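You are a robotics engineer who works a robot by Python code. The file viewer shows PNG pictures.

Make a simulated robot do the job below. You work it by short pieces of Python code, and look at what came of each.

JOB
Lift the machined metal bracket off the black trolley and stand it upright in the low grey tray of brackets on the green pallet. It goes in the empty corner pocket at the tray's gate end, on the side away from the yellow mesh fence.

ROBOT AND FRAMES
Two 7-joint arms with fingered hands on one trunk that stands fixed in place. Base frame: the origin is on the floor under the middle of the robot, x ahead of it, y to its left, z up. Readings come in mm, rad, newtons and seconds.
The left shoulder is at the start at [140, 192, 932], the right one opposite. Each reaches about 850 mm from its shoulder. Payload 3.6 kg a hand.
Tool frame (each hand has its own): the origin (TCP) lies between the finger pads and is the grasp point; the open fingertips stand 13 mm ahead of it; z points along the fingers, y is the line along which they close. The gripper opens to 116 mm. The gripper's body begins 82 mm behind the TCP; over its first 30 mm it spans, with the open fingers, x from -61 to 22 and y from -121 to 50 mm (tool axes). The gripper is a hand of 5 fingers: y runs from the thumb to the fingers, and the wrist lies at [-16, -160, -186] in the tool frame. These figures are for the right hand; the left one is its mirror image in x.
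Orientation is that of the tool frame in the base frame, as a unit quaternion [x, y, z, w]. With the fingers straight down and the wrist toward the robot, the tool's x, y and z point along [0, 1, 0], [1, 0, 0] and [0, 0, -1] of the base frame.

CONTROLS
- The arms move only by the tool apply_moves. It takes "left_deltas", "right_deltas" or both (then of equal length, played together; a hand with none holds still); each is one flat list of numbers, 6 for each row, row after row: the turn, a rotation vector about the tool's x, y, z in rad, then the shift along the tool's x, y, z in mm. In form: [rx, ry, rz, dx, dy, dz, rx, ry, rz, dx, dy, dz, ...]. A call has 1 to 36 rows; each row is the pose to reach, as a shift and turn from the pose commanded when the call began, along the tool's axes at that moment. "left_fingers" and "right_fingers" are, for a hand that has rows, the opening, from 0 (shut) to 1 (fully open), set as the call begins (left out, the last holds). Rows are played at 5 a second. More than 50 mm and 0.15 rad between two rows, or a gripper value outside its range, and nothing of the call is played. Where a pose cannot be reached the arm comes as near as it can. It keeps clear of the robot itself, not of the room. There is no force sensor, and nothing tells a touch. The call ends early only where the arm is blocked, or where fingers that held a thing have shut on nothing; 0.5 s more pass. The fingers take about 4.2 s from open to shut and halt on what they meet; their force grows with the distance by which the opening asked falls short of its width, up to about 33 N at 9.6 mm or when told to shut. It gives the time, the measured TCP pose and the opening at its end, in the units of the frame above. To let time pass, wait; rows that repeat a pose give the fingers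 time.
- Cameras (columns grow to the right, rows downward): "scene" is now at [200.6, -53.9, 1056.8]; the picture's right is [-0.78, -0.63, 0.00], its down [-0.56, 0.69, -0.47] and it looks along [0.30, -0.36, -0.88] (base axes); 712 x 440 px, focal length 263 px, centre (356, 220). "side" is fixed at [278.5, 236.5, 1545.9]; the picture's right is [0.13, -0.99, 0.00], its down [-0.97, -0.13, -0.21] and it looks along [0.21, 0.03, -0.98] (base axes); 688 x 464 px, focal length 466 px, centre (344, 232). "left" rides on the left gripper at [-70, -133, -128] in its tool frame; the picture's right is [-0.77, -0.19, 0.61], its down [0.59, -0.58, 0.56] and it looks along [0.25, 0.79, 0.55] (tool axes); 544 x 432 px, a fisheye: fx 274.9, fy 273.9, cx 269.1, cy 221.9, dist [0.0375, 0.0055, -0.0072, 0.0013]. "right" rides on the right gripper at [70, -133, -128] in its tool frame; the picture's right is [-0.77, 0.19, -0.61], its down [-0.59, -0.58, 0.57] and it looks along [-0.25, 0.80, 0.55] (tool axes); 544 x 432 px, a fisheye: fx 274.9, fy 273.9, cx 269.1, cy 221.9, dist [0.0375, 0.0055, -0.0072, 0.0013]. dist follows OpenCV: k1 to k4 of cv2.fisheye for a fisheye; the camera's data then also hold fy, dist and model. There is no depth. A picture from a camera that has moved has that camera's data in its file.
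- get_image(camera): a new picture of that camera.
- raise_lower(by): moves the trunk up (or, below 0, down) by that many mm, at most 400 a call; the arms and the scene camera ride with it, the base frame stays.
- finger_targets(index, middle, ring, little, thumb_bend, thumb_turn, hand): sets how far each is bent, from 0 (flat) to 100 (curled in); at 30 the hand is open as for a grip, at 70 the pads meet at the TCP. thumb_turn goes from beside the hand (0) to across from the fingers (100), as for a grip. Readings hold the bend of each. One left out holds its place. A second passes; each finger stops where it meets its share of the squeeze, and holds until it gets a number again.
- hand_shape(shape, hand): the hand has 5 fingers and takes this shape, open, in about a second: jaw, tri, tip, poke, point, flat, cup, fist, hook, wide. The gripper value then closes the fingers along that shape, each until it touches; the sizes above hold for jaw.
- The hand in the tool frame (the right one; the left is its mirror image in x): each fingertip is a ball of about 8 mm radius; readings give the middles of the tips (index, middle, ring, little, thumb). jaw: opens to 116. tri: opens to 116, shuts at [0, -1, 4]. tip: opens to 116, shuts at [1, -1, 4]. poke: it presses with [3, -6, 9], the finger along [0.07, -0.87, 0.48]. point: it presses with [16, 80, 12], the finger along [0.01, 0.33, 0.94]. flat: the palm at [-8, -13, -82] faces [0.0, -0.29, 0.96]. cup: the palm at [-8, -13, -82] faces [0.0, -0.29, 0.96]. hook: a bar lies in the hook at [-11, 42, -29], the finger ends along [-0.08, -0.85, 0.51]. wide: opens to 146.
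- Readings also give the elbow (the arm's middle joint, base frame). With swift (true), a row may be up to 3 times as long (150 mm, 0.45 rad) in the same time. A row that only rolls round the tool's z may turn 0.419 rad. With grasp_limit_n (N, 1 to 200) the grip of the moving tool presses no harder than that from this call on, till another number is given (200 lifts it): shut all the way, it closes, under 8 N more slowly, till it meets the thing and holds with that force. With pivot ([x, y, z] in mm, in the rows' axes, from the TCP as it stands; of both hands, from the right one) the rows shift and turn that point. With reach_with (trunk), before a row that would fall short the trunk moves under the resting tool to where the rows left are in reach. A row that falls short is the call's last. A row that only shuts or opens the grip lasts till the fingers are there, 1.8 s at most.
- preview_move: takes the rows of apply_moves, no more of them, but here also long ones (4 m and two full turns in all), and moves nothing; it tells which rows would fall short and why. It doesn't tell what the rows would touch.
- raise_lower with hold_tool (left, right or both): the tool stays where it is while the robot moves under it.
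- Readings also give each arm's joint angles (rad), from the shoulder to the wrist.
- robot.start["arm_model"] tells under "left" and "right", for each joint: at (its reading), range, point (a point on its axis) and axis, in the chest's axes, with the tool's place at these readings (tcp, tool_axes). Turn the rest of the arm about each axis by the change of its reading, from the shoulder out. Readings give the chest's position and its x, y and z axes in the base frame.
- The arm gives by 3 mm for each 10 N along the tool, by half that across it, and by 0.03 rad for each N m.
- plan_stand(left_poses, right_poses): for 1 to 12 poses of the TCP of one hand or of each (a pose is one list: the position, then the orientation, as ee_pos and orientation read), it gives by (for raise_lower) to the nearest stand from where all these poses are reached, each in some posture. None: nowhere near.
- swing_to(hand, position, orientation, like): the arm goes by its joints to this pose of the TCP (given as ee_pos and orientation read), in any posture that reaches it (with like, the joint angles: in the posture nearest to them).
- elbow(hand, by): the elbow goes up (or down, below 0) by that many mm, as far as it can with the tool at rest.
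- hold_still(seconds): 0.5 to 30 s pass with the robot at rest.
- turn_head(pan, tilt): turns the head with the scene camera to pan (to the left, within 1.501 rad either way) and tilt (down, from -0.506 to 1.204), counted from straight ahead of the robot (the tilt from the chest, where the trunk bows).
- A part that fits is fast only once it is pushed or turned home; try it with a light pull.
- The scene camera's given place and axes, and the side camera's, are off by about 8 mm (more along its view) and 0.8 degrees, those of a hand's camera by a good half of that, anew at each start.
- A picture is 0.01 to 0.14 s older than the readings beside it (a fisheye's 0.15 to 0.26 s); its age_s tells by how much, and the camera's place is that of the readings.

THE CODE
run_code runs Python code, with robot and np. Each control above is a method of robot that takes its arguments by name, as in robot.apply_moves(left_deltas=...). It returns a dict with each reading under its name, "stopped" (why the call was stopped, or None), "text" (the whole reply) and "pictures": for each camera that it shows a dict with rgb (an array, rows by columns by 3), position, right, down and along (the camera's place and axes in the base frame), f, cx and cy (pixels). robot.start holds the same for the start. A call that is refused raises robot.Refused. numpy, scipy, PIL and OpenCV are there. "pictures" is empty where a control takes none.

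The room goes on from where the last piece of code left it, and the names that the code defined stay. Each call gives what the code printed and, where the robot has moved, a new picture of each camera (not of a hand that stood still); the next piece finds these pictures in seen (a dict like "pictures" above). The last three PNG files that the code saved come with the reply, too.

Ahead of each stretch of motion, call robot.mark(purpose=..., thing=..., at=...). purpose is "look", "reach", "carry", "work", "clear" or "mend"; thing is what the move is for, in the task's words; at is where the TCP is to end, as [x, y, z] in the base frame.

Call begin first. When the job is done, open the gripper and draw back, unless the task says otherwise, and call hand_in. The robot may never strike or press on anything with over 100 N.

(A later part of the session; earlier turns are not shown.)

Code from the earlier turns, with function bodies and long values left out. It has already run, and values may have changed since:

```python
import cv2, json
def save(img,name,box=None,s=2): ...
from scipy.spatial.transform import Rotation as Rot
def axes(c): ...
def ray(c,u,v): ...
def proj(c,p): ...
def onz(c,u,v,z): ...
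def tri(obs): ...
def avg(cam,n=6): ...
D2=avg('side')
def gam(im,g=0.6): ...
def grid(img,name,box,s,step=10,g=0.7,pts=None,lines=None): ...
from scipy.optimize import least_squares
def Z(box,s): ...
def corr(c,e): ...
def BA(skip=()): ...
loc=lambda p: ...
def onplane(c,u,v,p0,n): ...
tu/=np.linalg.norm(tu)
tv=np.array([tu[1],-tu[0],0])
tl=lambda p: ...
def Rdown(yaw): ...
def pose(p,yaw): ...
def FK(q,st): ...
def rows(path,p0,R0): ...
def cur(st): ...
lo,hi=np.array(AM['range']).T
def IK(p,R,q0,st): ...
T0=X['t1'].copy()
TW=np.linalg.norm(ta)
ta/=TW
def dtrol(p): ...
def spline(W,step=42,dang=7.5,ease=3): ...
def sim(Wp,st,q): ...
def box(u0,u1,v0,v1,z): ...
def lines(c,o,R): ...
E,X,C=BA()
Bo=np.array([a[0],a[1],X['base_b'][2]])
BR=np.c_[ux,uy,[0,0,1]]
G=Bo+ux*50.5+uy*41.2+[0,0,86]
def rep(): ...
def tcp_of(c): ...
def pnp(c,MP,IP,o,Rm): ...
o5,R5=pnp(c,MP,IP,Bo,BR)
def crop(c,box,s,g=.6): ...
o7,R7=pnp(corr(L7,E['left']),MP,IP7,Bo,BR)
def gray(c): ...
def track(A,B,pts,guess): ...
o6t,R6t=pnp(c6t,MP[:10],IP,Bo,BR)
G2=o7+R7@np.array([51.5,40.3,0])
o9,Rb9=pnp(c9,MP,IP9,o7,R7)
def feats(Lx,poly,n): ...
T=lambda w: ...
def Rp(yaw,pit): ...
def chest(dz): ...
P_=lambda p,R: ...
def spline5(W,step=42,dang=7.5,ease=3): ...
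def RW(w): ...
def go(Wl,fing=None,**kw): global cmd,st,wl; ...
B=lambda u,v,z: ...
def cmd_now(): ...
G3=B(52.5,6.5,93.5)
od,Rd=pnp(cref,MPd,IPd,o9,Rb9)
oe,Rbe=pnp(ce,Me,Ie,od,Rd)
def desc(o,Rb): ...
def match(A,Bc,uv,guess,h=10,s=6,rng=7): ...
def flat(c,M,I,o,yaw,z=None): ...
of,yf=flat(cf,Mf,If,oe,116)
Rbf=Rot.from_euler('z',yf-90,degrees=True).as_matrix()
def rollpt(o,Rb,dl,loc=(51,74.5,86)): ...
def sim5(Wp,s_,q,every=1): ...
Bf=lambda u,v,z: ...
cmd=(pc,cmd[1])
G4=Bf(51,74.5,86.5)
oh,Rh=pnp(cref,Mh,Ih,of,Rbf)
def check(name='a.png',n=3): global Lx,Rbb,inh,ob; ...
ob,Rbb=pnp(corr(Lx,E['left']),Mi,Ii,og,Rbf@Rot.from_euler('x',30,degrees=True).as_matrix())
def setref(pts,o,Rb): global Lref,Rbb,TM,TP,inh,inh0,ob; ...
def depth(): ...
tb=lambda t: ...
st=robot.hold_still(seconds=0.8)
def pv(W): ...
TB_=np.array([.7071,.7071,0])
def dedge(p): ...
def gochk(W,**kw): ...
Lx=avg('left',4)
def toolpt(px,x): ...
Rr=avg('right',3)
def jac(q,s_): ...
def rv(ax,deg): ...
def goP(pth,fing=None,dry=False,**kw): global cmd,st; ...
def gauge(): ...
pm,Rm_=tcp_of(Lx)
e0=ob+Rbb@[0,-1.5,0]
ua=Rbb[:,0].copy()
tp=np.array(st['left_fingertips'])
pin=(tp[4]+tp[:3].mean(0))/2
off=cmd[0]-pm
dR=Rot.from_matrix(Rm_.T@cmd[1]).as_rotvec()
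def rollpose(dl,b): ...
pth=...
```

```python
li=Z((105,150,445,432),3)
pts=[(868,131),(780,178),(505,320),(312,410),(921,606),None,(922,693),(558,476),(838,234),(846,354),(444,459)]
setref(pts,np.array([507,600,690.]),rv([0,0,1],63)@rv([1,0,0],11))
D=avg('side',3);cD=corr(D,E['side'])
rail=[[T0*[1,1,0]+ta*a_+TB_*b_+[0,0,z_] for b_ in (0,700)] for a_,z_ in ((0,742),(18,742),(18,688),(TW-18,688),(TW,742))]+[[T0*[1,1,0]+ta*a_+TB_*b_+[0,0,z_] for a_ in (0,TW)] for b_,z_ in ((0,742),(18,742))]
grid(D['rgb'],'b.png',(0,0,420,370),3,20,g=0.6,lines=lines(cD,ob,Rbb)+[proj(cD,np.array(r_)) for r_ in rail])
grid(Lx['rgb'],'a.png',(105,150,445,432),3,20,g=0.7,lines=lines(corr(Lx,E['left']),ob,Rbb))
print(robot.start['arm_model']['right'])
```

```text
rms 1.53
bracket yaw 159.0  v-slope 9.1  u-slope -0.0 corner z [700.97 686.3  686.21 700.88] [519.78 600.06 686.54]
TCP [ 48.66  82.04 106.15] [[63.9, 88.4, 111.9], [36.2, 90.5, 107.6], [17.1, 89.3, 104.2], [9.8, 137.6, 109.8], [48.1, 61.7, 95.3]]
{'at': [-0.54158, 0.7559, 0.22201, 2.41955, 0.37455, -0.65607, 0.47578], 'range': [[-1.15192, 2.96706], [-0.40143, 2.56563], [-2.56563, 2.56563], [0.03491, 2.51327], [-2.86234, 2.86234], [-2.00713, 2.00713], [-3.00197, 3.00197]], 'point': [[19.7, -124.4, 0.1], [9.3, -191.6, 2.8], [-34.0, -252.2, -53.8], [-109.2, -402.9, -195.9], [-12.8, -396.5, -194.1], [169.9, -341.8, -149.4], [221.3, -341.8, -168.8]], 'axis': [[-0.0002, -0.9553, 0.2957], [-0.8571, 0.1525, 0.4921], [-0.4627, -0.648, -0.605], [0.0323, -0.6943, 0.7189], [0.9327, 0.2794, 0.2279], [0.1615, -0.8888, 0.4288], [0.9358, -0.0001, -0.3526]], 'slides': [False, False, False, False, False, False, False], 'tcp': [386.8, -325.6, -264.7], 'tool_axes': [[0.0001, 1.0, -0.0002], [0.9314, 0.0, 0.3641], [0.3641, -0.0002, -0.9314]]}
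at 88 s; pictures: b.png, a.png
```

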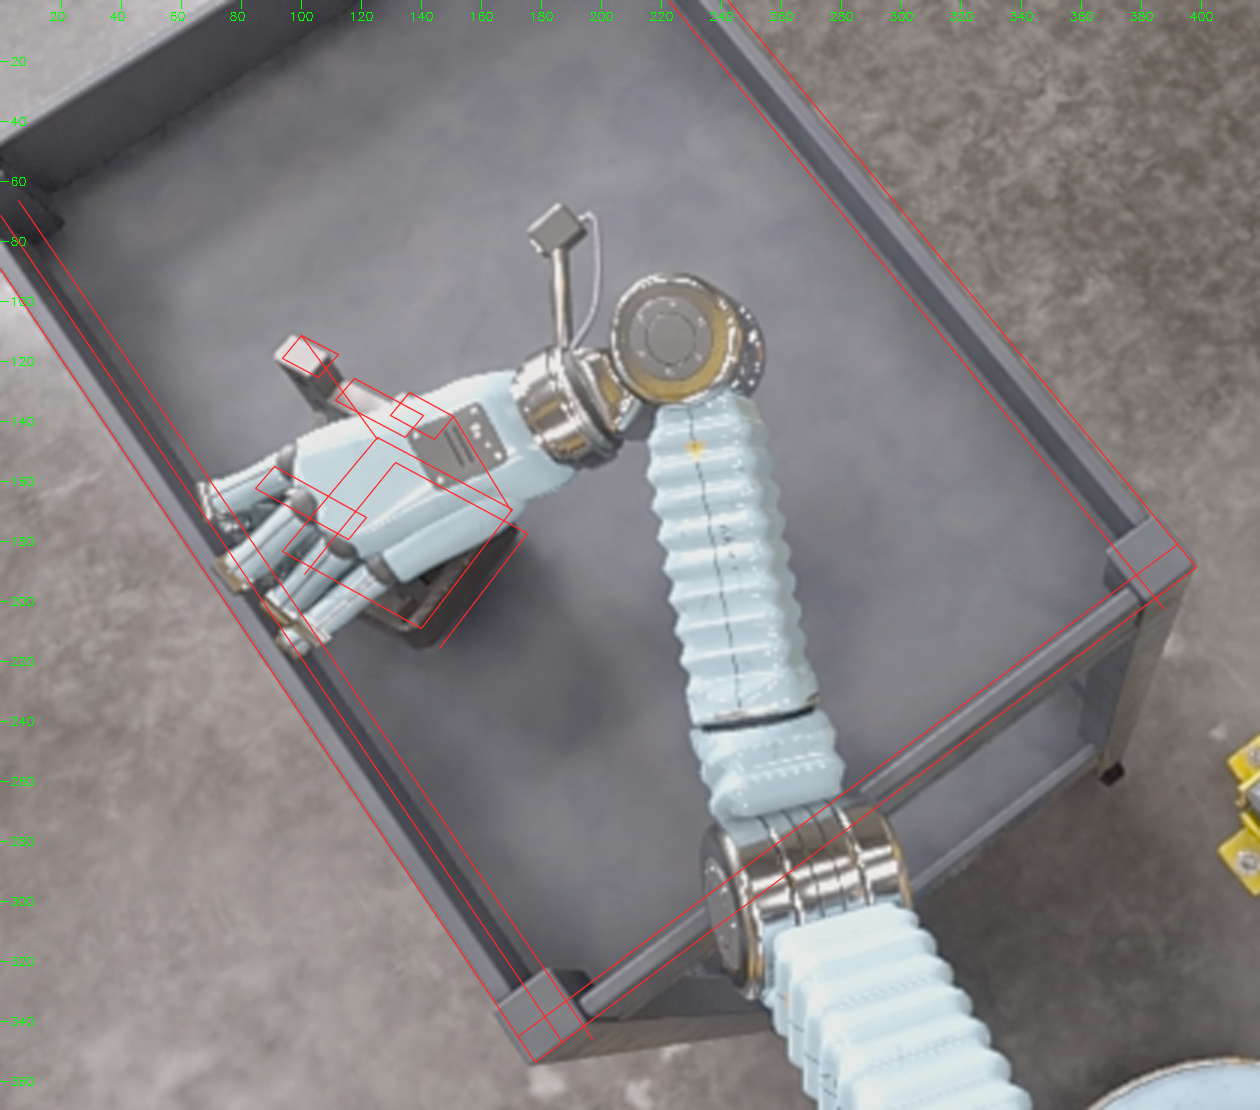

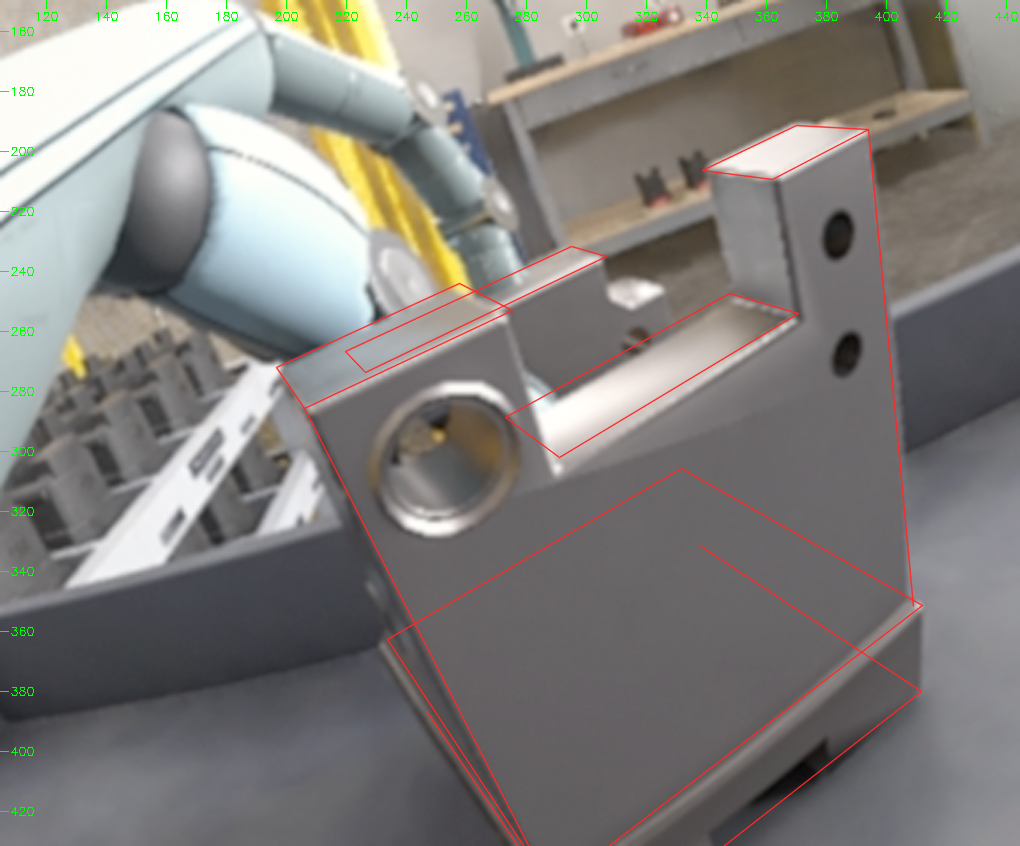

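```python
AMS=robot.start['arm_model']
def FK2(h,q,s):
    A=AMS[h];pts=np.array(A['point'],float);ax=np.array(A['axis'],float);ax/=np.linalg.norm(ax,axis=1)[:,None]
    R=np.eye(3);t=np.zeros(3);out=[]
    for i in range(7):
        out.append(R@pts[i]+t);Ri=Rot.from_rotvec(ax[i]*(q[i]-A['at'][i])).as_matrix();t=R@(pts[i]-Ri@pts[i])+t;R=R@Ri
    Rc=np.array(s['chest axes']).T;pc=np.array(s['chest position'])
    return Rc@(R@A['tcp']+t)+pc,Rc@R@np.array(A['tool_axes']).T,np.array(out)@Rc.T+pc
def IK2(h,p,R,q0,s):
    q0=np.array(q0)
    def f(q):
        pp,RR,_=FK2(h,q,s);return np.r_[pp-p,300*Rot.from_matrix(R.T@RR).as_rotvec(),3*(q-q0)]
    r=least_squares(f,np.clip(q0,lo+.031,hi-.031),bounds=(lo+.03,hi-.03));return r.x,np.linalg.norm(r.fun[:6])
def dirv(a): return np.array([np.cos(np.radians(a)),np.sin(np.radians(a)),0])
def two(c,f,rl=35,rr=20,sep=30,Z0=102):
    c=np.array(c,float);F=dirv(f);Lf_=dirv(f+90)
    return (c+Lf_*sep+[0,0,Z0],rv(F,-rl)@Rdown(f)),(c-Lf_*sep+[0,0,Z0],rv(F,rr)@Rdown(f))
def P7(pr): return [float(x) for x in np.r_[pr[0],Rot.from_matrix(pr[1]).as_quat()]]
l_,r_=two([0,0,0],0);print('wrists',l_[0]+l_[1]@[16,-160,-186],r_[0]+r_[1]@[-16,-160,-186])
for nm,c_,f_ in (('pocket45',[490,-110,264],45),('pocket-45',[490,-110,264],-45),('tr-10',[510,350,688],-10),('tr0',[510,350,688],0),('tr20',[510,350,688],20),('tr45',[510,350,688],45),('tr0 up',[510,350,780],0),('tr30 up',[510,350,780],30)):
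    for rl,rr in ((35,20),(45,25)):
        l_,r_=two(c_,f_,rl,rr);print(nm,rl,rr,robot.plan_stand(left_poses=[P7(l_)],right_poses=[P7(r_)])['text'][:300])
# thumb and index shape of the open right hand
cR=corr(Rr,E['right']);pR=np.array(st['right_ee_pos']);RR_=Rot.from_quat(st['right_orientation']).as_matrix()
Rr=avg('right',2);cR=corr(Rr,E['right'])
for nm,px,x in (('cmc',(378,222),15),('mcp',(290,285),13),('ip',(252,338),11),('pip',(305,174),20),('dip',(283,198),19),('itip',(270,214),9),('ttip',(238,366),0)):
    o,d=ray(cR,*px);o=(o-pR)@RR_;d=d@RR_;print(nm,o+(x-o[0])/d[0]*d)
```

```text
wrists [-160.    149.79  245.19] [-160.   -108.65  271.31]
pocket45 35 20 by: None
pocket45 45 25 by: None
pocket-45 35 20 by: -100.0
pocket-45 45 25 by: -100.0
tr-10 35 20 by: None
tr-10 45 25 by: 0.0
tr0 35 20 by: -100.0
tr0 45 25 by: -100.0
tr20 35 20 by: -100.0
tr20 45 25 by: 0.0
tr45 35 20 by: 0.0
tr45 45 25 by: 0.0
tr0 up 35 20 by: 0.0
tr0 up 45 25 by: 0.0
tr30 up 35 20 by: 0.0
tr30 up 45 25 by: 0.0
cmc [ 15.   -45.5  -99.69]
mcp [ 13.   -44.04 -48.8 ]
ip [ 11.   -62.77 -23.26]
pip [ 20.    54.94 -54.49]
dip [ 19.    51.9  -28.91]
itip [ 9.   78.79  7.55]
ttip [  0.   -66.79   3.67]
at 88 s; pictures: scene, side
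```

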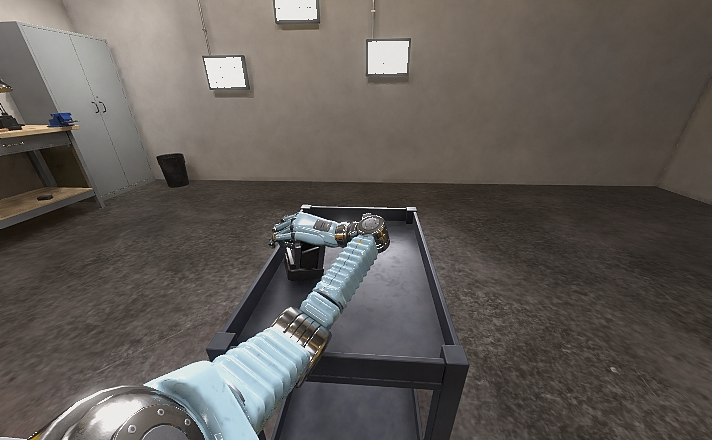

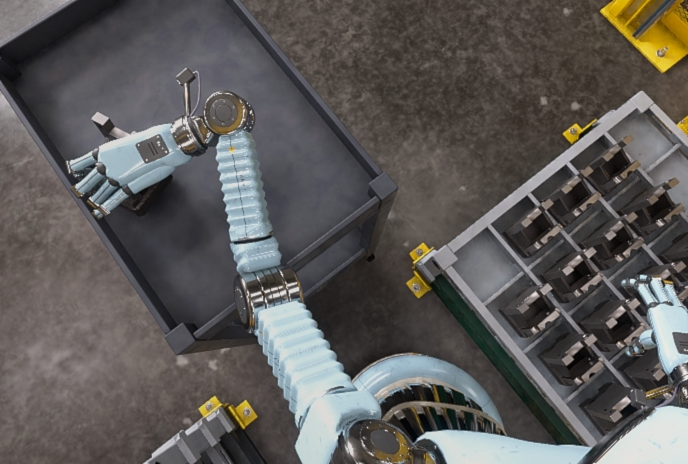

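```python
def ears(M,f,rl=35,rr=22,pit=15,ul=14,ur=87,Z0=118,Rb=None):
    # M: middle of plate A's bottom edge; f: yaw of the bracket's v axis
    Rb=rv([0,0,1],f-90) if Rb is None else Rb;M=np.array(M,float);out=[]
    for u_,ro in ((ul,-rl),(ur,rr)):
        Rl=rv([1,0,0],pit)@rv([0,1,0],ro)@Rdown(90) if 0 else rv([0,1,0],ro)@rv([1,0,0],pit)@Rdown(90)
        out.append((M+Rb@(np.array([u_-50.5,8.5,Z0])-Rl@[0,0,4]),Rb@Rl))
    return out
def trayp(u,v,z=264): return np.r_[(X['post_out'][:2]+tu[:2]*u+tv[:2]*v),z]
print(trayp(52,104))
for pit in (8,15,22):
  for rl,rr in ((35,22),(45,15),(30,30)):
    for nm,M_,f_ in (('pocket',trayp(52,104),-45),('trolley',[545,435,688],38)):
        l_,r_=ears(M_,f_,rl,rr,pit);print(nm,pit,rl,rr,robot.plan_stand(left_poses=[P7(l_)],right_poses=[P7(r_)])['text'][:100],'wrists',l_[0]+l_[1]@[16,-160,-186],r_[0]+r_[1]@[-16,-160,-186],'cams',np.linalg.norm(l_[0]+l_[1]@[-70,-133,-128]-r_[0]-r_[1]@[70,-133,-128]).round())
```

```text
[463.91 -83.68 264.  ]
pocket 8 35 22 by: None wrists [441.54 143.4  508.71] [258.94 -39.2  529.81] cams 57.0
trolley 8 35 22 by: -100.0 wrists [316.89 440.47 932.71] [475.87 236.99 953.81] cams 57.0
pocket 8 45 15 by: None wrists [455.94 157.79 487.98] [272.09 -26.06 538.09] cams 64.0
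trolley 8 45 15 by: -100.0 wrists [304.35 456.52 911.98] [464.43 251.63 962.09] cams 64.0
pocket 8 30 30 by: None wrists [433.44 135.3  517.66] [244.93 -53.22 517.66] cams 64.0
trolley 8 30 30 by: -100.0 wrists [323.94 431.45 941.66] [488.07 221.37 941.66] cams 64.0
pocket 15 35 22 by: None wrists [418.58 147.08 489.24] [251.92 -19.58 507.77] cams 39.0
trolley 15 35 22 by: -100.0 wrists [310.44 418.13 913.24] [455.54 232.4  931.77] cams 39.0
pocket 15 45 15 by: None wrists [430.73 159.23 471.18] [263.12  -8.39 515.13] cams 46.0
trolley 15 45 15 by: -100.0 wrists [299.86 431.67 895.18] [445.79 244.88 939.13] cams 46.0
pocket 15 30 30 by: None wrists [411.72 140.21 497.08] [240.01 -31.49 497.08] cams 45.0
trolley 15 30 30 by: -100.0 wrists [316.41 410.48 921.08] [465.91 219.13 921.08] cams 45.0
pocket 22 35 22 by: None wrists [396.91 147.75 468.03] [247.6   -1.55 483.77] cams 20.0
trolley 22 35 22 by: -100.0 wrists [307.13 396.7  892.03] [437.12 230.32 907.77] cams 20.0
pocket 22 45 15 by: None wrists [406.61 157.46 452.87] [256.68   7.53 490.13] cams 29.0
trolley 22 45 15 by: -100.0 wrists [298.67 407.52 876.87] [429.22 240.43 914.13] cams 29.0
pocket 22 30 30 by: None wrists [391.39 142.23 474.66] [237.99 -11.17 474.66] cams 24.0
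trolley 22 30 30 by: -100.0 wrists [311.93 390.56 898.66] [445.49 219.6  898.66] cams 24.0
at 88 s; pictures: scene, side
```

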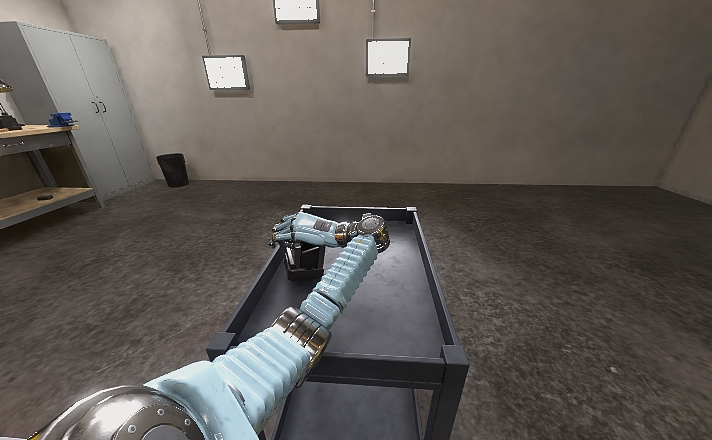

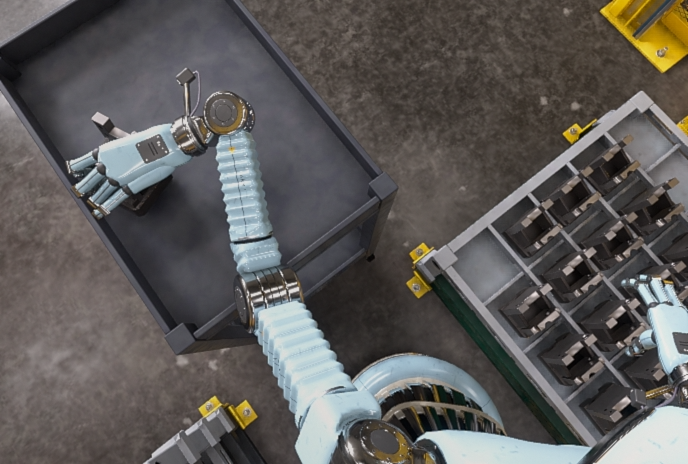

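```python
def ps(h,pr): 
    t=robot.plan_stand(**{h+'_poses':[P7(pr)]})['text'];return t.split(':')[1].strip()[:6]
PCn=trayp(99,106);print(PCn)
for f_ in (-45,-38,-30,-22):
    for pit in (-10,0,8,15):
        print('ears f',f_,'pit',pit,[(rr,ps('right',ears(PCn-45*dirv(f_),f_,35,rr,pit)[1])) for rr in (10,20,30)],ps('left',ears(PCn-45*dirv(f_),f_,45,rr,pit)[0]))
def two(c,f,rl=35,rr=20,pit=0,sep=30,Z0=104):
    Rb=rv([0,0,1],f-90);c=np.array(c,float)
    return [(c+Rb@[u_,0,Z0],Rb@rv([0,1,0],ro)@rv([1,0,0],pit)@Rdown(90)) for u_,ro in ((-sep,-rl),(sep,rr))]
for f_ in (-45,-38,-30):
    for pit in (0,10):
        print('across f',f_,'pit',pit,[(rr,ps('right',two(PCn+4*dirv(f_),f_,35,rr,pit)[1])) for rr in (10,20,30)])
for f_ in (45,38,30):
    for pit in (0,10):
        print('across f',f_,'pit',pit,[(rl,ps('left',two(PCn+4*dirv(f_),f_,rl,20,pit)[0])) for rl in (20,30,40)])
for f_ in (-45,-38,45,38):
    for pit in (10,20,30):
        print('ears inside f',f_,'pit',pit,[(r0,ps('right' if f_<0 else 'left',ears(PCn+28*dirv(f_),f_,r0+10,r0,pit)[1 if f_<0 else 0])) for r0 in (10,20,30)])
```

```text
[ 495.7  -118.36  264.  ]
ears f -45 pit -10 [(10, '0.0'), (20, '0.0'), (30, '0.0')] -100.0
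ears f -45 pit 0 [(10, '-100.0'), (20, '0.0'), (30, '-100.0')] -100.0
ears f -45 pit 8 [(10, '0.0'), (20, '0.0'), (30, 'None')] -100.0
ears f -45 pit 15 [(10, 'None'), (20, 'None'), (30, 'None')] -100.0
ears f -38 pit -10 [(10, '0.0'), (20, '0.0'), (30, '0.0')] -100.0
ears f -38 pit 0 [(10, '0.0'), (20, '0.0'), (30, '-100.0')] -100.0
ears f -38 pit 8 [(10, '-100.0'), (20, '0.0'), (30, 'None')] -100.0
ears f -38 pit 15 [(10, '0.0'), (20, 'None'), (30, 'None')] -100.0
ears f -30 pit -10 [(10, '0.0'), (20, '0.0'), (30, '0.0')] -100.0
ears f -30 pit 0 [(10, '0.0'), (20, '0.0'), (30, '0.0')] -100.0
ears f -30 pit 8 [(10, '-100.0'), (20, '-100.0'), (30, '0.0')] -100.0
ears f -30 pit 15 [(10, '0.0'), (20, '0.0'), (30, '0.0')] -100.0
ears f -22 pit -10 [(10, '0.0'), (20, '0.0'), (30, '0.0')] -100.0
ears f -22 pit 0 [(10, '0.0'), (20, '0.0'), (30, '0.0')] -100.0
ears f -22 pit 8 [(10, '0.0'), (20, '0.0'), (30, '-100.0')] -100.0
ears f -22 pit 15 [(10, '-100.0'), (20, '0.0'), (30, '0.0')] -100.0
across f -45 pit 0 [(10, '-100.0'), (20, '-100.0'), (30, '-100.0')]
across f -45 pit 10 [(10, '0.0'), (20, '0.0'), (30, 'None')]
across f -38 pit 0 [(10, '-100.0'), (20, '-100.0'), (30, '-100.0')]
across f -38 pit 10 [(10, '-100.0'), (20, '0.0'), (30, 'None')]
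across f -30 pit 0 [(10, '-100.0'), (20, '-100.0'), (30, '-100.0')]
across f -30 pit 10 [(10, '-100.0'), (20, '-100.0'), (30, '-100.0')]
across f 45 pit 0 [(20, 'None'), (30, 'None'), (40, 'None')]
across f 45 pit 10 [(20, 'None'), (30, 'None'), (40, 'None')]
across f 38 pit 0 [(20, 'None'), (30, 'None'), (40, 'None')]
across f 38 pit 10 [(20, 'None'), (30, 'None'), (40, 'None')]
across f 30 pit 0 [(20, 'None'), (30, 'None'), (40, 'None')]
across f 30 pit 10 [(20, 'None'), (30, 'None'), (40, 'None')]
ears inside f -45 pit 10 [(10, '-100.0'), (20, '-100.0'), (30, '0.0')]
ears inside f -45 pit 20 [(10, '0.0'), (20, '0.0'), (30, '0.0')]
ears inside f -45 pit 30 [(10, 'None'), (20, 'None'), (30, 'None')]
ears inside f -38 pit 10 [(10, '-100.0'), (20, '-100.0'), (30, '-100.0')]
ears inside f -38 pit 20 [(10, '-100.0'), (20, '0.0'), (30, '0.0')]
ears inside f -38 pit 30 [(10, 'None'), (20, 'None'), (30, 'None')]
ears inside f 45 pit 10 [(10, 'None'), (20, 'None'), (30, 'None')]
ears inside f 45 pit 20 [(10, 'None'), (20, 'None'), (30, 'None')]
ears inside f 45 pit 30 [(10, 'None'), (20, 'None'), (30, 'None')]
ears inside f 38 pit 10 [(10, 'None'), (20, 'None'), (30, 'None')]
ears inside f 38 pit 20 [(10, 'None'), (20, 'None'), (30, 'None')]
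ears inside f 38 pit 30 [(10, 'None'), (20, 'None'), (30, 'None')]
at 88 s; pictures: scene, side
```

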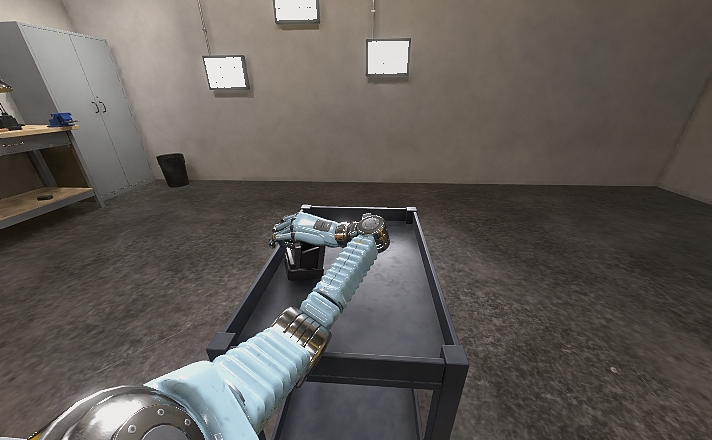

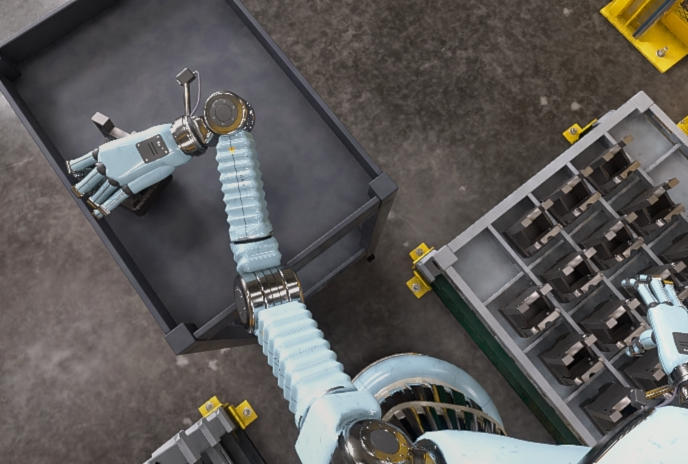

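```python
pm,Rm_=tcp_of(Lx);e0=ob+Rbb@[0,-1.5,0];ua=Rbb[:,0].copy();ua[2]=0
off=cmd[0]-pm;dR=Rot.from_matrix(Rm_.T@cmd[1]).as_rotvec()
pth=[]
for d_,b_ in ((8,1),(5.5,1),(3,1),(1,1),(0,.6),(0,0)):
    Q=rv(ua,d_-9.1);pth.append((e0+Q@(pm-e0)+off*b_,Q@Rm_@Rot.from_rotvec(dR*b_).as_matrix()))
M0=e0+ua*50.5;psi0=159.;pF,RF=pth[-1];print(M0)
def dragpose(w,dz=-2):
    Q=rv([0,0,1],w[3]-psi0);return (np.array([w[0],w[1],M0[2]+dz])+Q@(pF-M0),Q@RF)
DW=spline5([[M0[0],M0[1],0,159],[577,620,0,132],[600,560,0,100],[592,495,0,68],[548,437,0,32]],step=14,dang=6,ease=3)
print(len(DW));print(DW[:,[0,1,3]].round().tolist())
goP(pth+[dragpose(w) for w in DW],dry=True)
q=st['left_joint angles']
for w in DW[::3]:
    q,e=IK2('left',*dragpose(w),q,st);J=FK2('left',q,st)[2];print(e.round(1),J[3].round(),J[5].round(),round(min(dedge(J[3]+(J[5]-J[3])*t) for t in np.linspace(0,1,20))),q.round(2))
pth+=[dragpose(w) for w in DW[:5]]
robot.mark(purpose='mend',thing='machined metal bracket',at=pth[-1][0].round().tolist())
if goP(pth): check();gauge()
```

```text
[539.26 646.67 686.3 ]
25
[[542.0, 646.0, 158.0], [547.0, 644.0, 155.0], [553.0, 640.0, 150.0], [562.0, 635.0, 145.0], [570.0, 628.0, 139.0], [576.0, 621.0, 133.0], [582.0, 613.0, 127.0], [587.0, 603.0, 121.0], [593.0, 592.0, 116.0], [597.0, 580.0, 110.0], [599.0, 568.0, 104.0], [600.0, 557.0, 98.0], [599.0, 545.0, 93.0], [598.0, 533.0, 87.0], [597.0, 521.0, 81.0], [595.0, 509.0, 75.0], [593.0, 498.0, 70.0], [590.0, 487.0, 64.0], [585.0, 477.0, 58.0], [579.0, 468.0, 52.0], [571.0, 458.0, 46.0], [562.0, 450.0, 41.0], [555.0, 443.0, 36.0], [550.0, 439.0, 33.0], [548.0, 437.0, 32.0]]
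every row is in reach
left fingertips at the last pose, as now bent (base frame): [[632.0, 473.0, 798.0], [618.0, 497.0, 793.0], [607.0, 512.0, 789.0], [645.0, 545.0, 795.0], [600.0, 472.0, 781.0]]
0.0 [294. 364. 790.] [549. 464. 883.] 58 [ 0.79  0.67  0.43  1.28 -0.98 -1.84  1.61]
0.0 [273. 369. 778.] [528. 456. 883.] 52 [ 0.71  0.67  0.43  1.4  -0.87 -1.69  1.53]
0.0 [242. 378. 766.] [497. 453. 883.] 50 [ 0.6   0.68  0.44  1.55 -0.67 -1.5   1.42]
0.0 [213. 389. 761.] [468. 452. 883.] 53 [ 0.49  0.7   0.45  1.66 -0.45 -1.31  1.31]
0.0 [179. 407. 766.] [438. 461. 883.] 62 [ 0.38  0.76  0.46  1.74 -0.17 -1.11  1.2 ]
0.0 [147. 432. 785.] [416. 477. 883.] 77 [ 0.26  0.86  0.45  1.76  0.15 -0.89  1.08]
0.1 [122. 464. 830.] [405. 500. 883.] 105 [ 0.14  1.03  0.39  1.71  0.53 -0.61  0.93]
0.1 [116. 504. 947.] [397. 525. 883.] 172 [-0.07  1.45  0.14  1.63  0.83 -0.1   1.05]
0.1 [132. 505. 996.] [396. 536. 883.] 189 [-0.1   1.64 -0.02  1.59  0.82  0.17  1.17]
{'stopped': 'stopped in row 11 (left hand): the arm was blocked; the commanded pose is now the measured one', 'time': 92.2, 'left_ee_pos': [496.2, 678.2, 792.5], 'left_orientation': [-0.227, 0.936, 0.222, 0.151], 'left_gripper_width': 20.2, 'left_shape': 'fingers', 'left_bend': [65.0, 73.0, 77.0, 51.0, 69.0, 96.0], 'left_fingertips': [[-10.6, 14.6, 5.1], [13.4, 3.4, -6.2], [29.0, -6.8, -12.5], [56.2, 35.5, -13.9], [-8.2, -19.0, 6.1]], 'left_joint angles': [0.759, 0.585, 0.539, 1.415, -0.96, -1.613, 1.45], 'left_elbow': [286.5, 344.1, 773.2], "left joints allow a turn about the tool's z of": [1.92, -0.873], 'chest position': [87.8, -0.2, 992.1]}
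cost 19.9 sag [ 0.46  1.99 -0.64] rot [-0.19 -0.01 -0.05] TCP in bracket [ 42.07  77.79 102.6 ] turn in hand [ 3.1  -0.27 -0.26]
tips [[58.1, 86.4, 107.2], [29.5, 86.2, 103.6], [10.5, 83.7, 99.5], [2.9, 133.3, 103.4], [45.0, 58.0, 94.5]]
bracket yaw 143.6  v-slope 1.8  u-slope -0.2 corner z [689.9  686.97 686.56 689.48] [531.45 601.79 687.02]
gauge 0.1 side -0.8 [ 195.3   76.  1168.5] [0.293, 0.0, 0.9561]
at 92 s; pictures: scene, left, side, a.png
```

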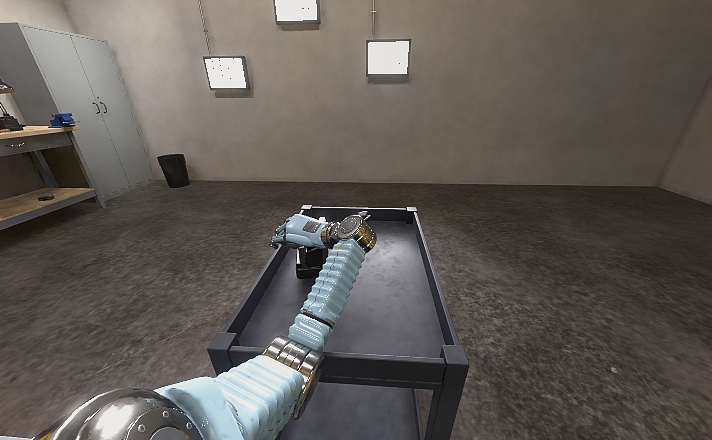

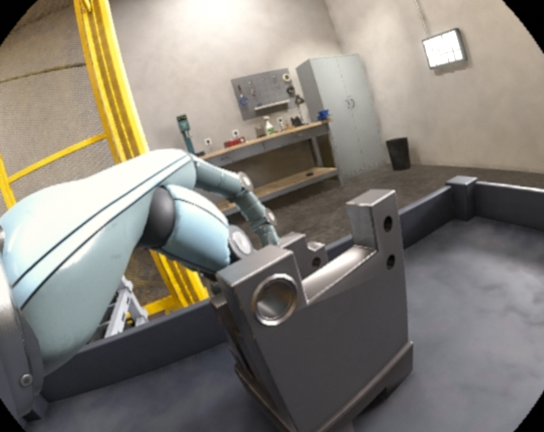

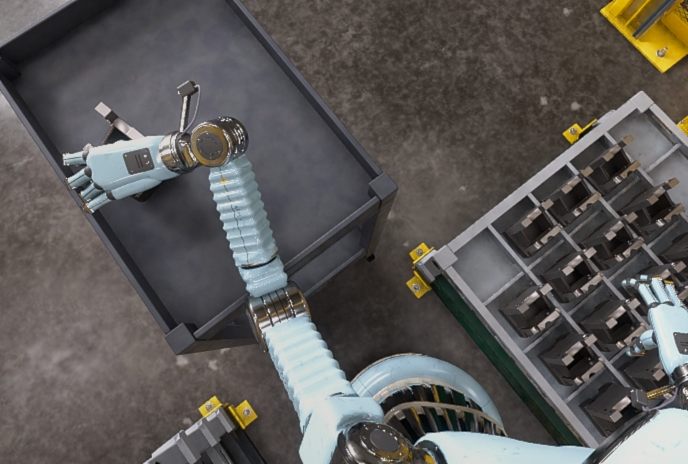

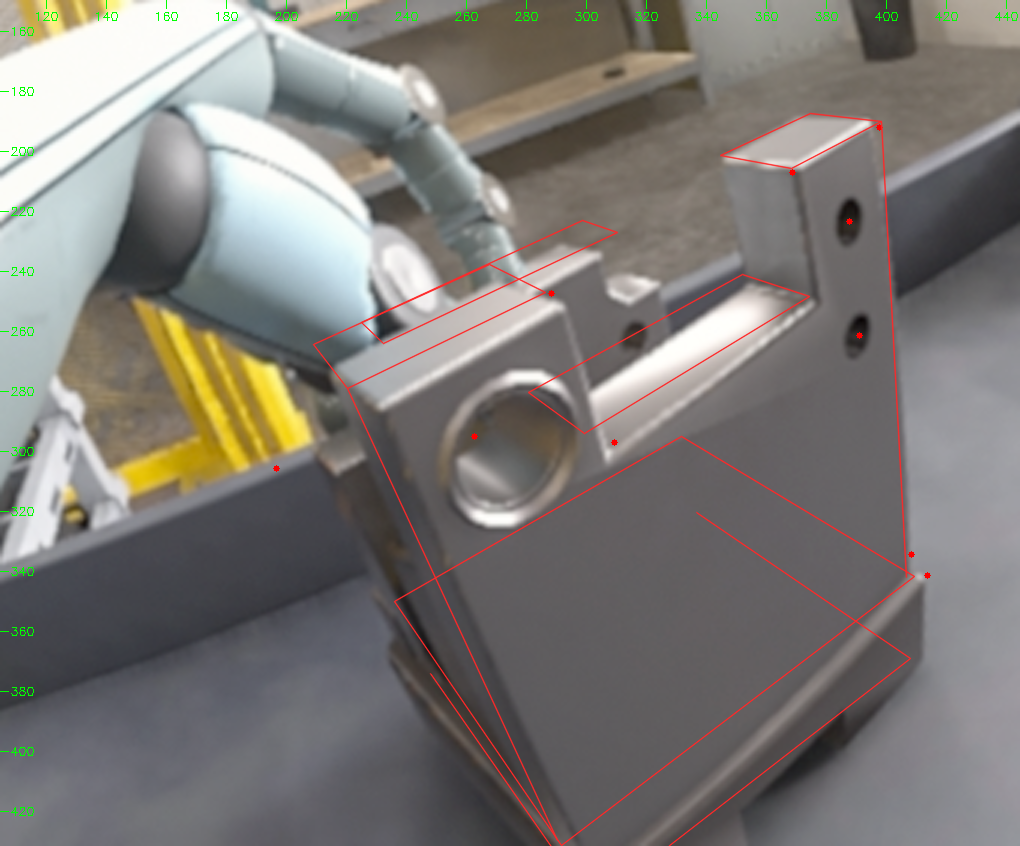

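```python
pts=[(880,121),(800,170),(563,306),(378,406),(923,580),None,(924,657),(608,462),(849,221),(857,335),(510,448)]
setref(pts,ob,Rbb);print('M',ob+Rbb@[50.5,-1.5,0])
def clr(h,q,s):
    J=FK2(h,np.array(q),s)[2];return round(min(min(dedge(J[3]+(J[5]-J[3])*t),dedge(J[1]+(J[3]-J[1])*t)) for t in np.linspace(0,1,30)))
print('forearm axis to rail',clr('left',st['left_joint angles'],st),'cmd',cmd[0],cmd_now(),'planned',[p_.round(1).tolist() for p_,_ in pth[-4:]])
Dn=avg('side',3)
for bx_ in ((360,160,410,215),(155,315,210,365)):
    a_=cv2.cvtColor(np.uint8(D2['rgb']),cv2.COLOR_RGB2GRAY)[bx_[1]:bx_[3],bx_[0]:bx_[2]].astype('f');b_=cv2.cvtColor(np.uint8(Dn['rgb']),cv2.COLOR_RGB2GRAY)[bx_[1]:bx_[3],bx_[0]:bx_[2]].astype('f')
    print('trolley shift px',cv2.phaseCorrelate(a_,b_))
Cn=avg('scene',3);grid(Cn['rgb'],'c.png',(180,190,500,440),4,20,g=0.7)
grid(Dn['rgb'],'b.png',(0,0,420,370),3,20,g=0.6,lines=lines(corr(Dn,E['side']),ob,Rbb))
print(st['text'][:400])
```

```text
rms 1.45
bracket yaw 147.5  v-slope 0.1  u-slope 0.1 corner z [685.81 685.69 685.9  686.02] [540.39 598.38 685.69]
TCP [ 45.76  80.95 105.97] [[62.4, 88.3, 110.7], [33.8, 90.2, 107.3], [14.6, 89.1, 103.2], [10.5, 138.9, 108.7], [47.3, 61.3, 97.3]]
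M [568.77 640.18 685.79]
forearm axis to rail 50 cmd [496.2 678.2 792.5] [493.89 681.36 792.94] planned [[470.3, 678.0, 790.4], [480.0, 680.1, 790.4], [493.0, 681.7, 790.4], [505.6, 682.0, 790.4]]
trolley shift px ((0.035816829040705045, 0.06876105304552382), 0.6744277594884237)
trolley shift px ((-0.059862270073445245, 0.02593541662666965), 0.9915619745254517)
time: 92.2
left_ee_pos: [496.2, 678.2, 792.5]
left_orientation: [-0.227, 0.936, 0.222, 0.151]
left_gripper_width: 20.2
left_shape: fingers
left_bend: [65.0, 73.0, 77.0, 51.0, 69.0, 96.0]
left_fingertips: [[-10.6, 14.6, 5.1], [13.4, 3.4, -6.2], [29.0, -6.8, -12.5], [56.2, 35.5, -13.9], [-8.2, -19.0, 6.1]]
left_joint angles: [0.759, 0.585, 0.539, 1.415, -0.96, -1.613, 1.45]
left_elbow: [286.5, 344.1
at 92 s; pictures: scene, side, c.png, b.png
```

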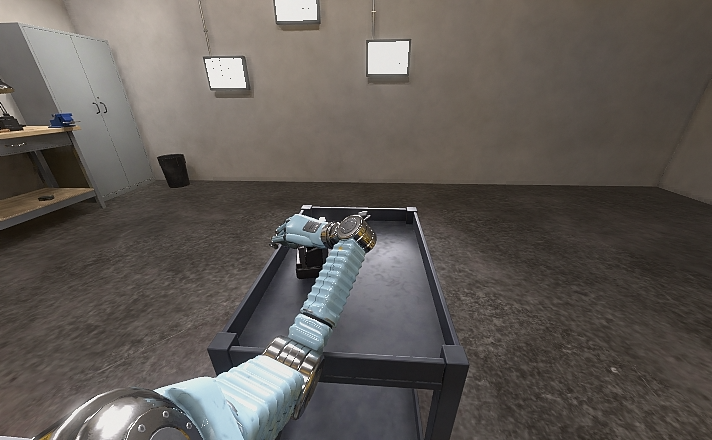

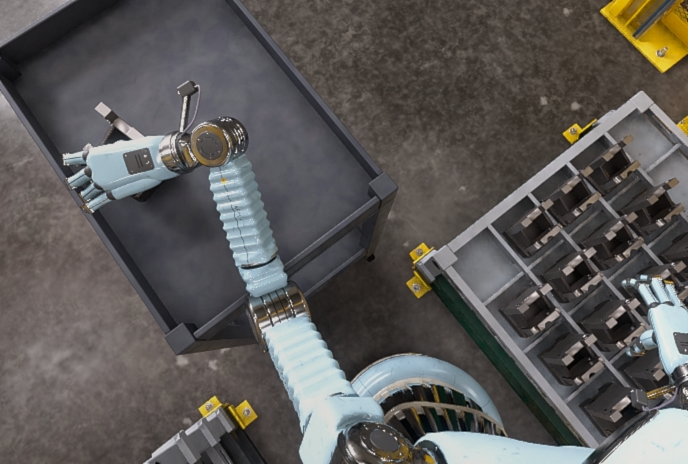

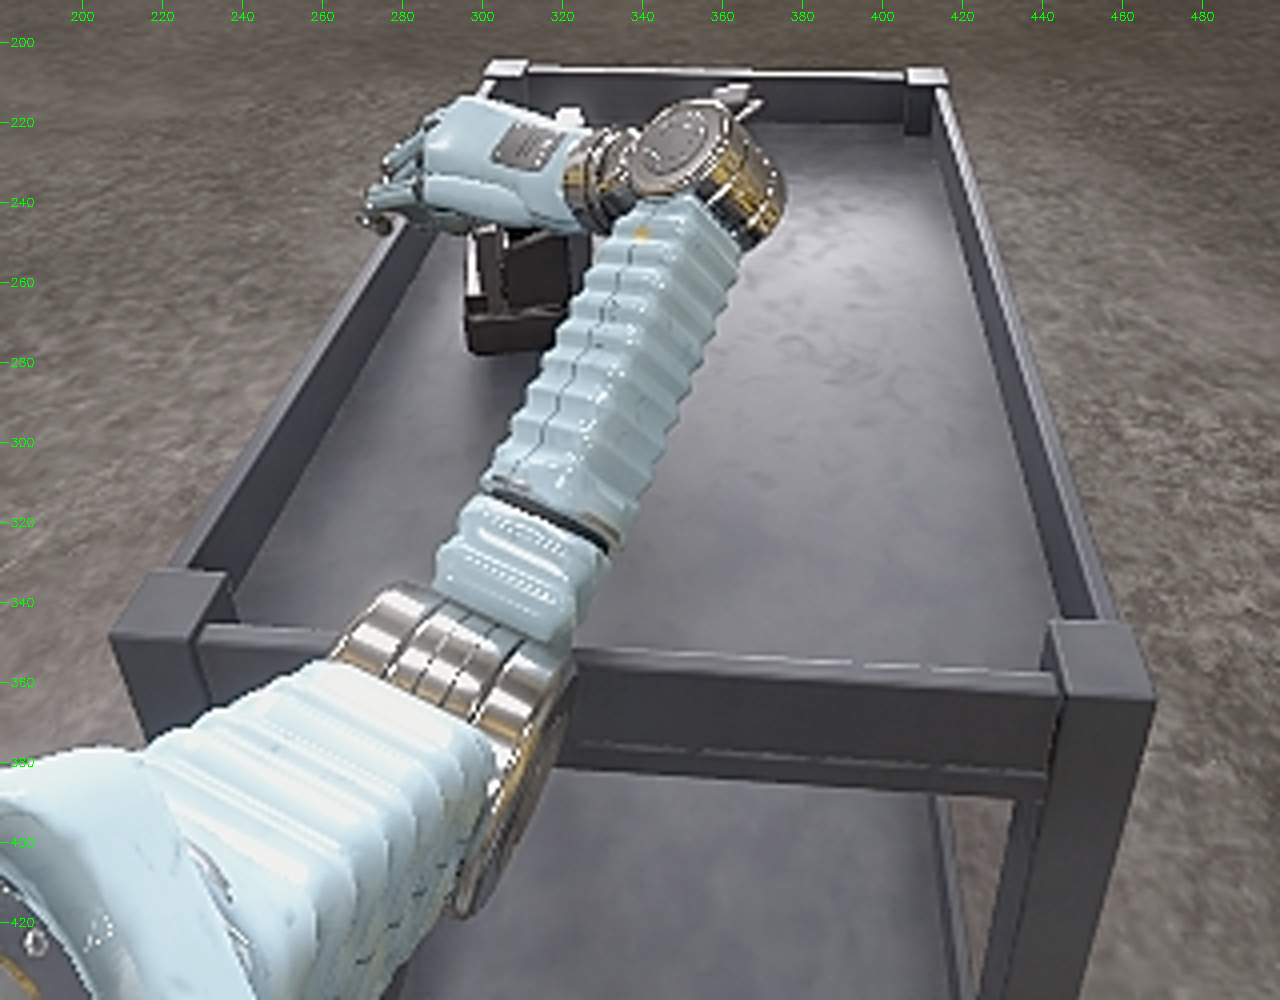

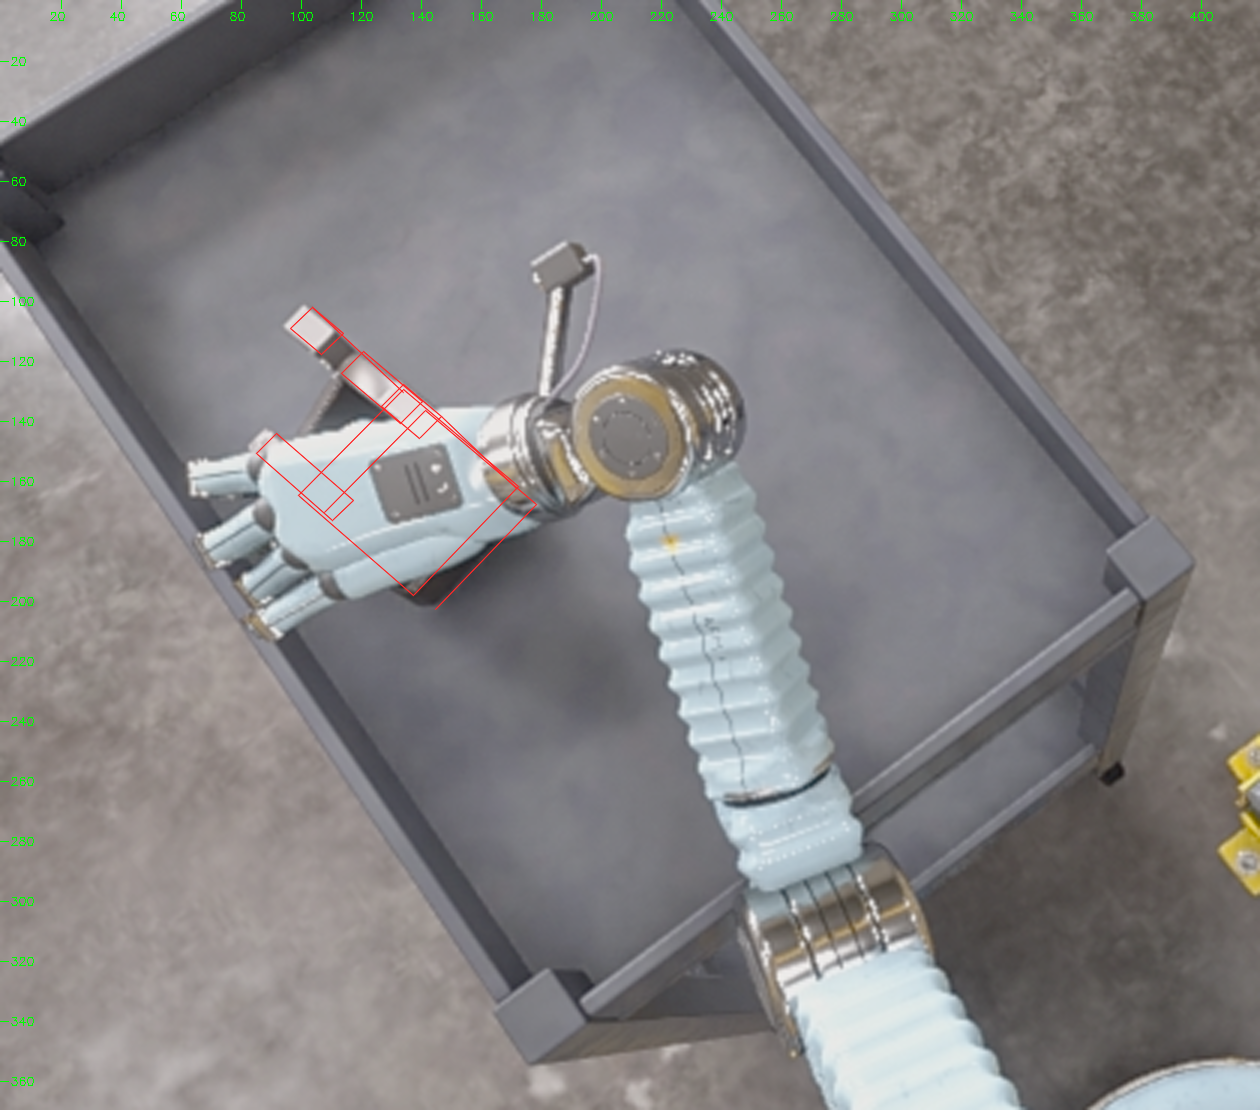

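```python
robot.mark(purpose='mend',thing='machined metal bracket',at=[495,680,792])
st=robot.elbow(hand='left',by=110);rep();print(clr('left',st['left_joint angles'],st))
import re
def cmdpose(h):
    # commanded pose, from previews (they move nothing)
    tp=np.array(st[h+'_fingertips']);R0=Rot.from_quat(st[h+'_orientation']).as_matrix();A=[];B=[]
    for d in [(0,0,0),(40,0,0),(-40,0,0),(0,40,0),(0,-40,0),(0,0,40),(0,0,-40),(33,31,0),(-33,0,31),(0,-37,-29)]:
        t=robot.preview_move(**{h+'_deltas':[0.,0,0]+[float(x) for x in d]})['text']
        if t.startswith('every'): A.append(d);B.append(np.array(json.loads(re.search(r'\[\[.*\]\]',t).group(0))).mean(0))
    A=np.array(A,float);B=np.array(B);R=Rot.align_vectors(B-B.mean(0),A-A.mean(0))[0].as_matrix()
    print('vs reading',np.degrees(Rot.from_matrix(R0.T@R).as_rotvec()))
    return B.mean(0)-R@(A.mean(0)+tp.mean(0)),R
cp=cmdpose('left');print(cp[0],cmd[0],np.degrees(Rot.from_matrix(cmd[1].T@cp[1]).as_rotvec()));cmd=cp
```

```text
{'stopped': None, 'time': 93.8, 'left_ee_pos': [496.1, 678.1, 792.5], 'left_orientation': [-0.228, 0.936, 0.222, 0.149], 'left_gripper_width': 20.2, 'left_shape': 'fingers', 'left_bend': [65.0, 73.0, 77.0, 51.0, 69.0, 96.0], 'left_fingertips': [[-10.6, 14.6, 5.1], [13.4, 3.4, -6.2], [29.0, -6.8, -12.5], [56.2, 35.5, -13.9], [-8.2, -19.0, 6.1]], 'left_joint angles': [0.642, 1.196, -0.209, 1.412, -0.052, -1.95, 2.04], 'left_elbow': [239.9, 459.6, 881.9], 'chest position': [88.2, 0.4, 993.5]}
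141
vs reading [-0.23  0.03 -0.24]
[493.87 681.4  792.95] [496.2 678.2 792.5] [-0.3   0.27 -0.29]
at 94 s; pictures: scene, side
```

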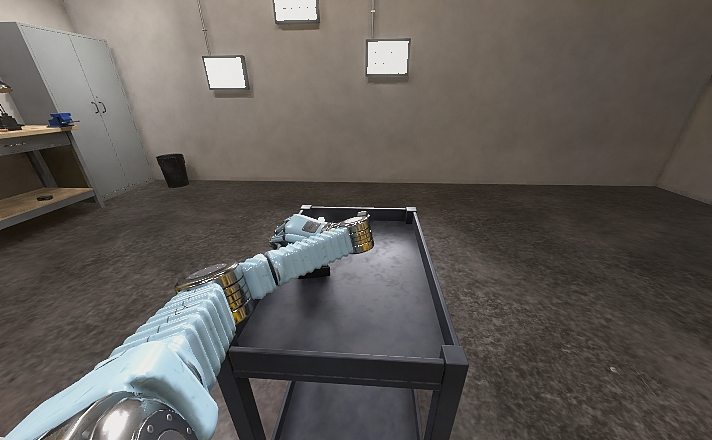

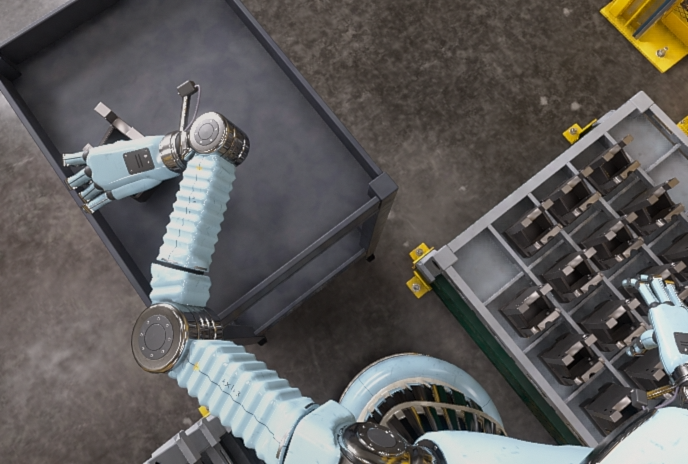

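```python
M0=np.array([567.5,641.5,688]);psi0=147.5;pF,RF=cmd
DW=spline5([[M0[0],M0[1],0,147.5],[592,612,0,122],[602,560,0,96],[599,535,0,85]],step=16,dang=6.5,ease=2)
pth=[dragpose(w,-2) for w in DW]
def simarm(h,pth,q=None,s=None,every=3):
    s=st if s is None else s;q=st[h+'_joint angles'] if q is None else q;m=1e9
    for i,pr in enumerate(pth):
        q,e=IK2(h,*pr,q,s);J=FK2(h,q,s)[2];c_=clr(h,q,s);m=min(m,c_)
        if i%every==0 or i==len(pth)-1: print(h[0],i,pr[0].round(),'e',e.round(1),'elb',J[3].round(),'wr',J[5].round(),'clr',c_,q.round(2))
    return q,m
q,m=simarm('left',pth)
if m>80:
    robot.mark(purpose='mend',thing='machined metal bracket',at=pth[-1][0].round().tolist())
    if goP(pth): check();print(clr('left',st['left_joint angles'],st))
```

```text
l 0 [498. 682. 791.] e 0.0 elb [234. 464. 883.] wr [523. 458. 888.] clr 141 [ 0.63  1.2  -0.21  1.42 -0.05 -1.92  2.04]
l 3 [530. 683. 791.] e 0.0 elb [201. 480. 894.] wr [490. 460. 888.] clr 151 [ 0.48  1.27 -0.15  1.55  0.01 -1.67  2.01]
l 6 [564. 667. 791.] e 0.0 elb [167. 493. 913.] wr [454. 469. 888.] clr 162 [ 0.29  1.36 -0.07  1.65  0.08 -1.36  1.98]
l 9 [594. 633. 791.] e 0.0 elb [141. 500. 934.] wr [426. 481. 888.] clr 170 [ 0.12  1.42  0.02  1.71  0.11 -1.01  1.95]
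l 11 [600. 619. 791.] e 0.0 elb [133. 502. 941.] wr [417. 486. 888.] clr 172 [ 0.06  1.44  0.05  1.72  0.11 -0.89  1.94]
{'stopped': None, 'time': 97.4, 'left_ee_pos': [599.5, 624.2, 791.4], 'left_orientation': [0.281, 0.922, 0.117, 0.239], 'left_gripper_width': 21.1, 'left_shape': 'fingers', 'left_bend': [62.0, 73.0, 77.0, 51.0, 69.0, 95.0], 'left_fingertips': [[-11.4, 18.5, 5.1], [12.6, 3.4, -6.0], [29.2, -8.2, -14.5], [56.2, 35.5, -13.9], [-8.9, -16.9, 5.9]], 'left_joint angles': [0.068, 1.461, 0.038, 1.709, 0.129, -0.904, 1.951], 'left_elbow': [134.4, 503.2, 946.4], "left joints allow a turn about the tool's z of": [1.571, -1.745], 'chest position': [89.1, 1.2, 991.4]}
cost 35.6 sag [-0.11  3.54 -1.04] rot [-0.37  0.51 -0.76] TCP in bracket [ 55.33  82.17 108.03] turn in hand [-3.7   2.16  8.4 ]
tips [[75.1, 89.1, 115.8], [45.4, 92.4, 109.7], [23.9, 93.8, 105.8], [28.7, 144.4, 113.5], [55.8, 64.1, 99.4]]
bracket yaw 94.8  v-slope -3.3  u-slope -2.6 corner z [684.15 689.4  684.82 679.57] [547.76 529.5  689.31]
175
at 97 s; pictures: scene, left, side, a.png
```

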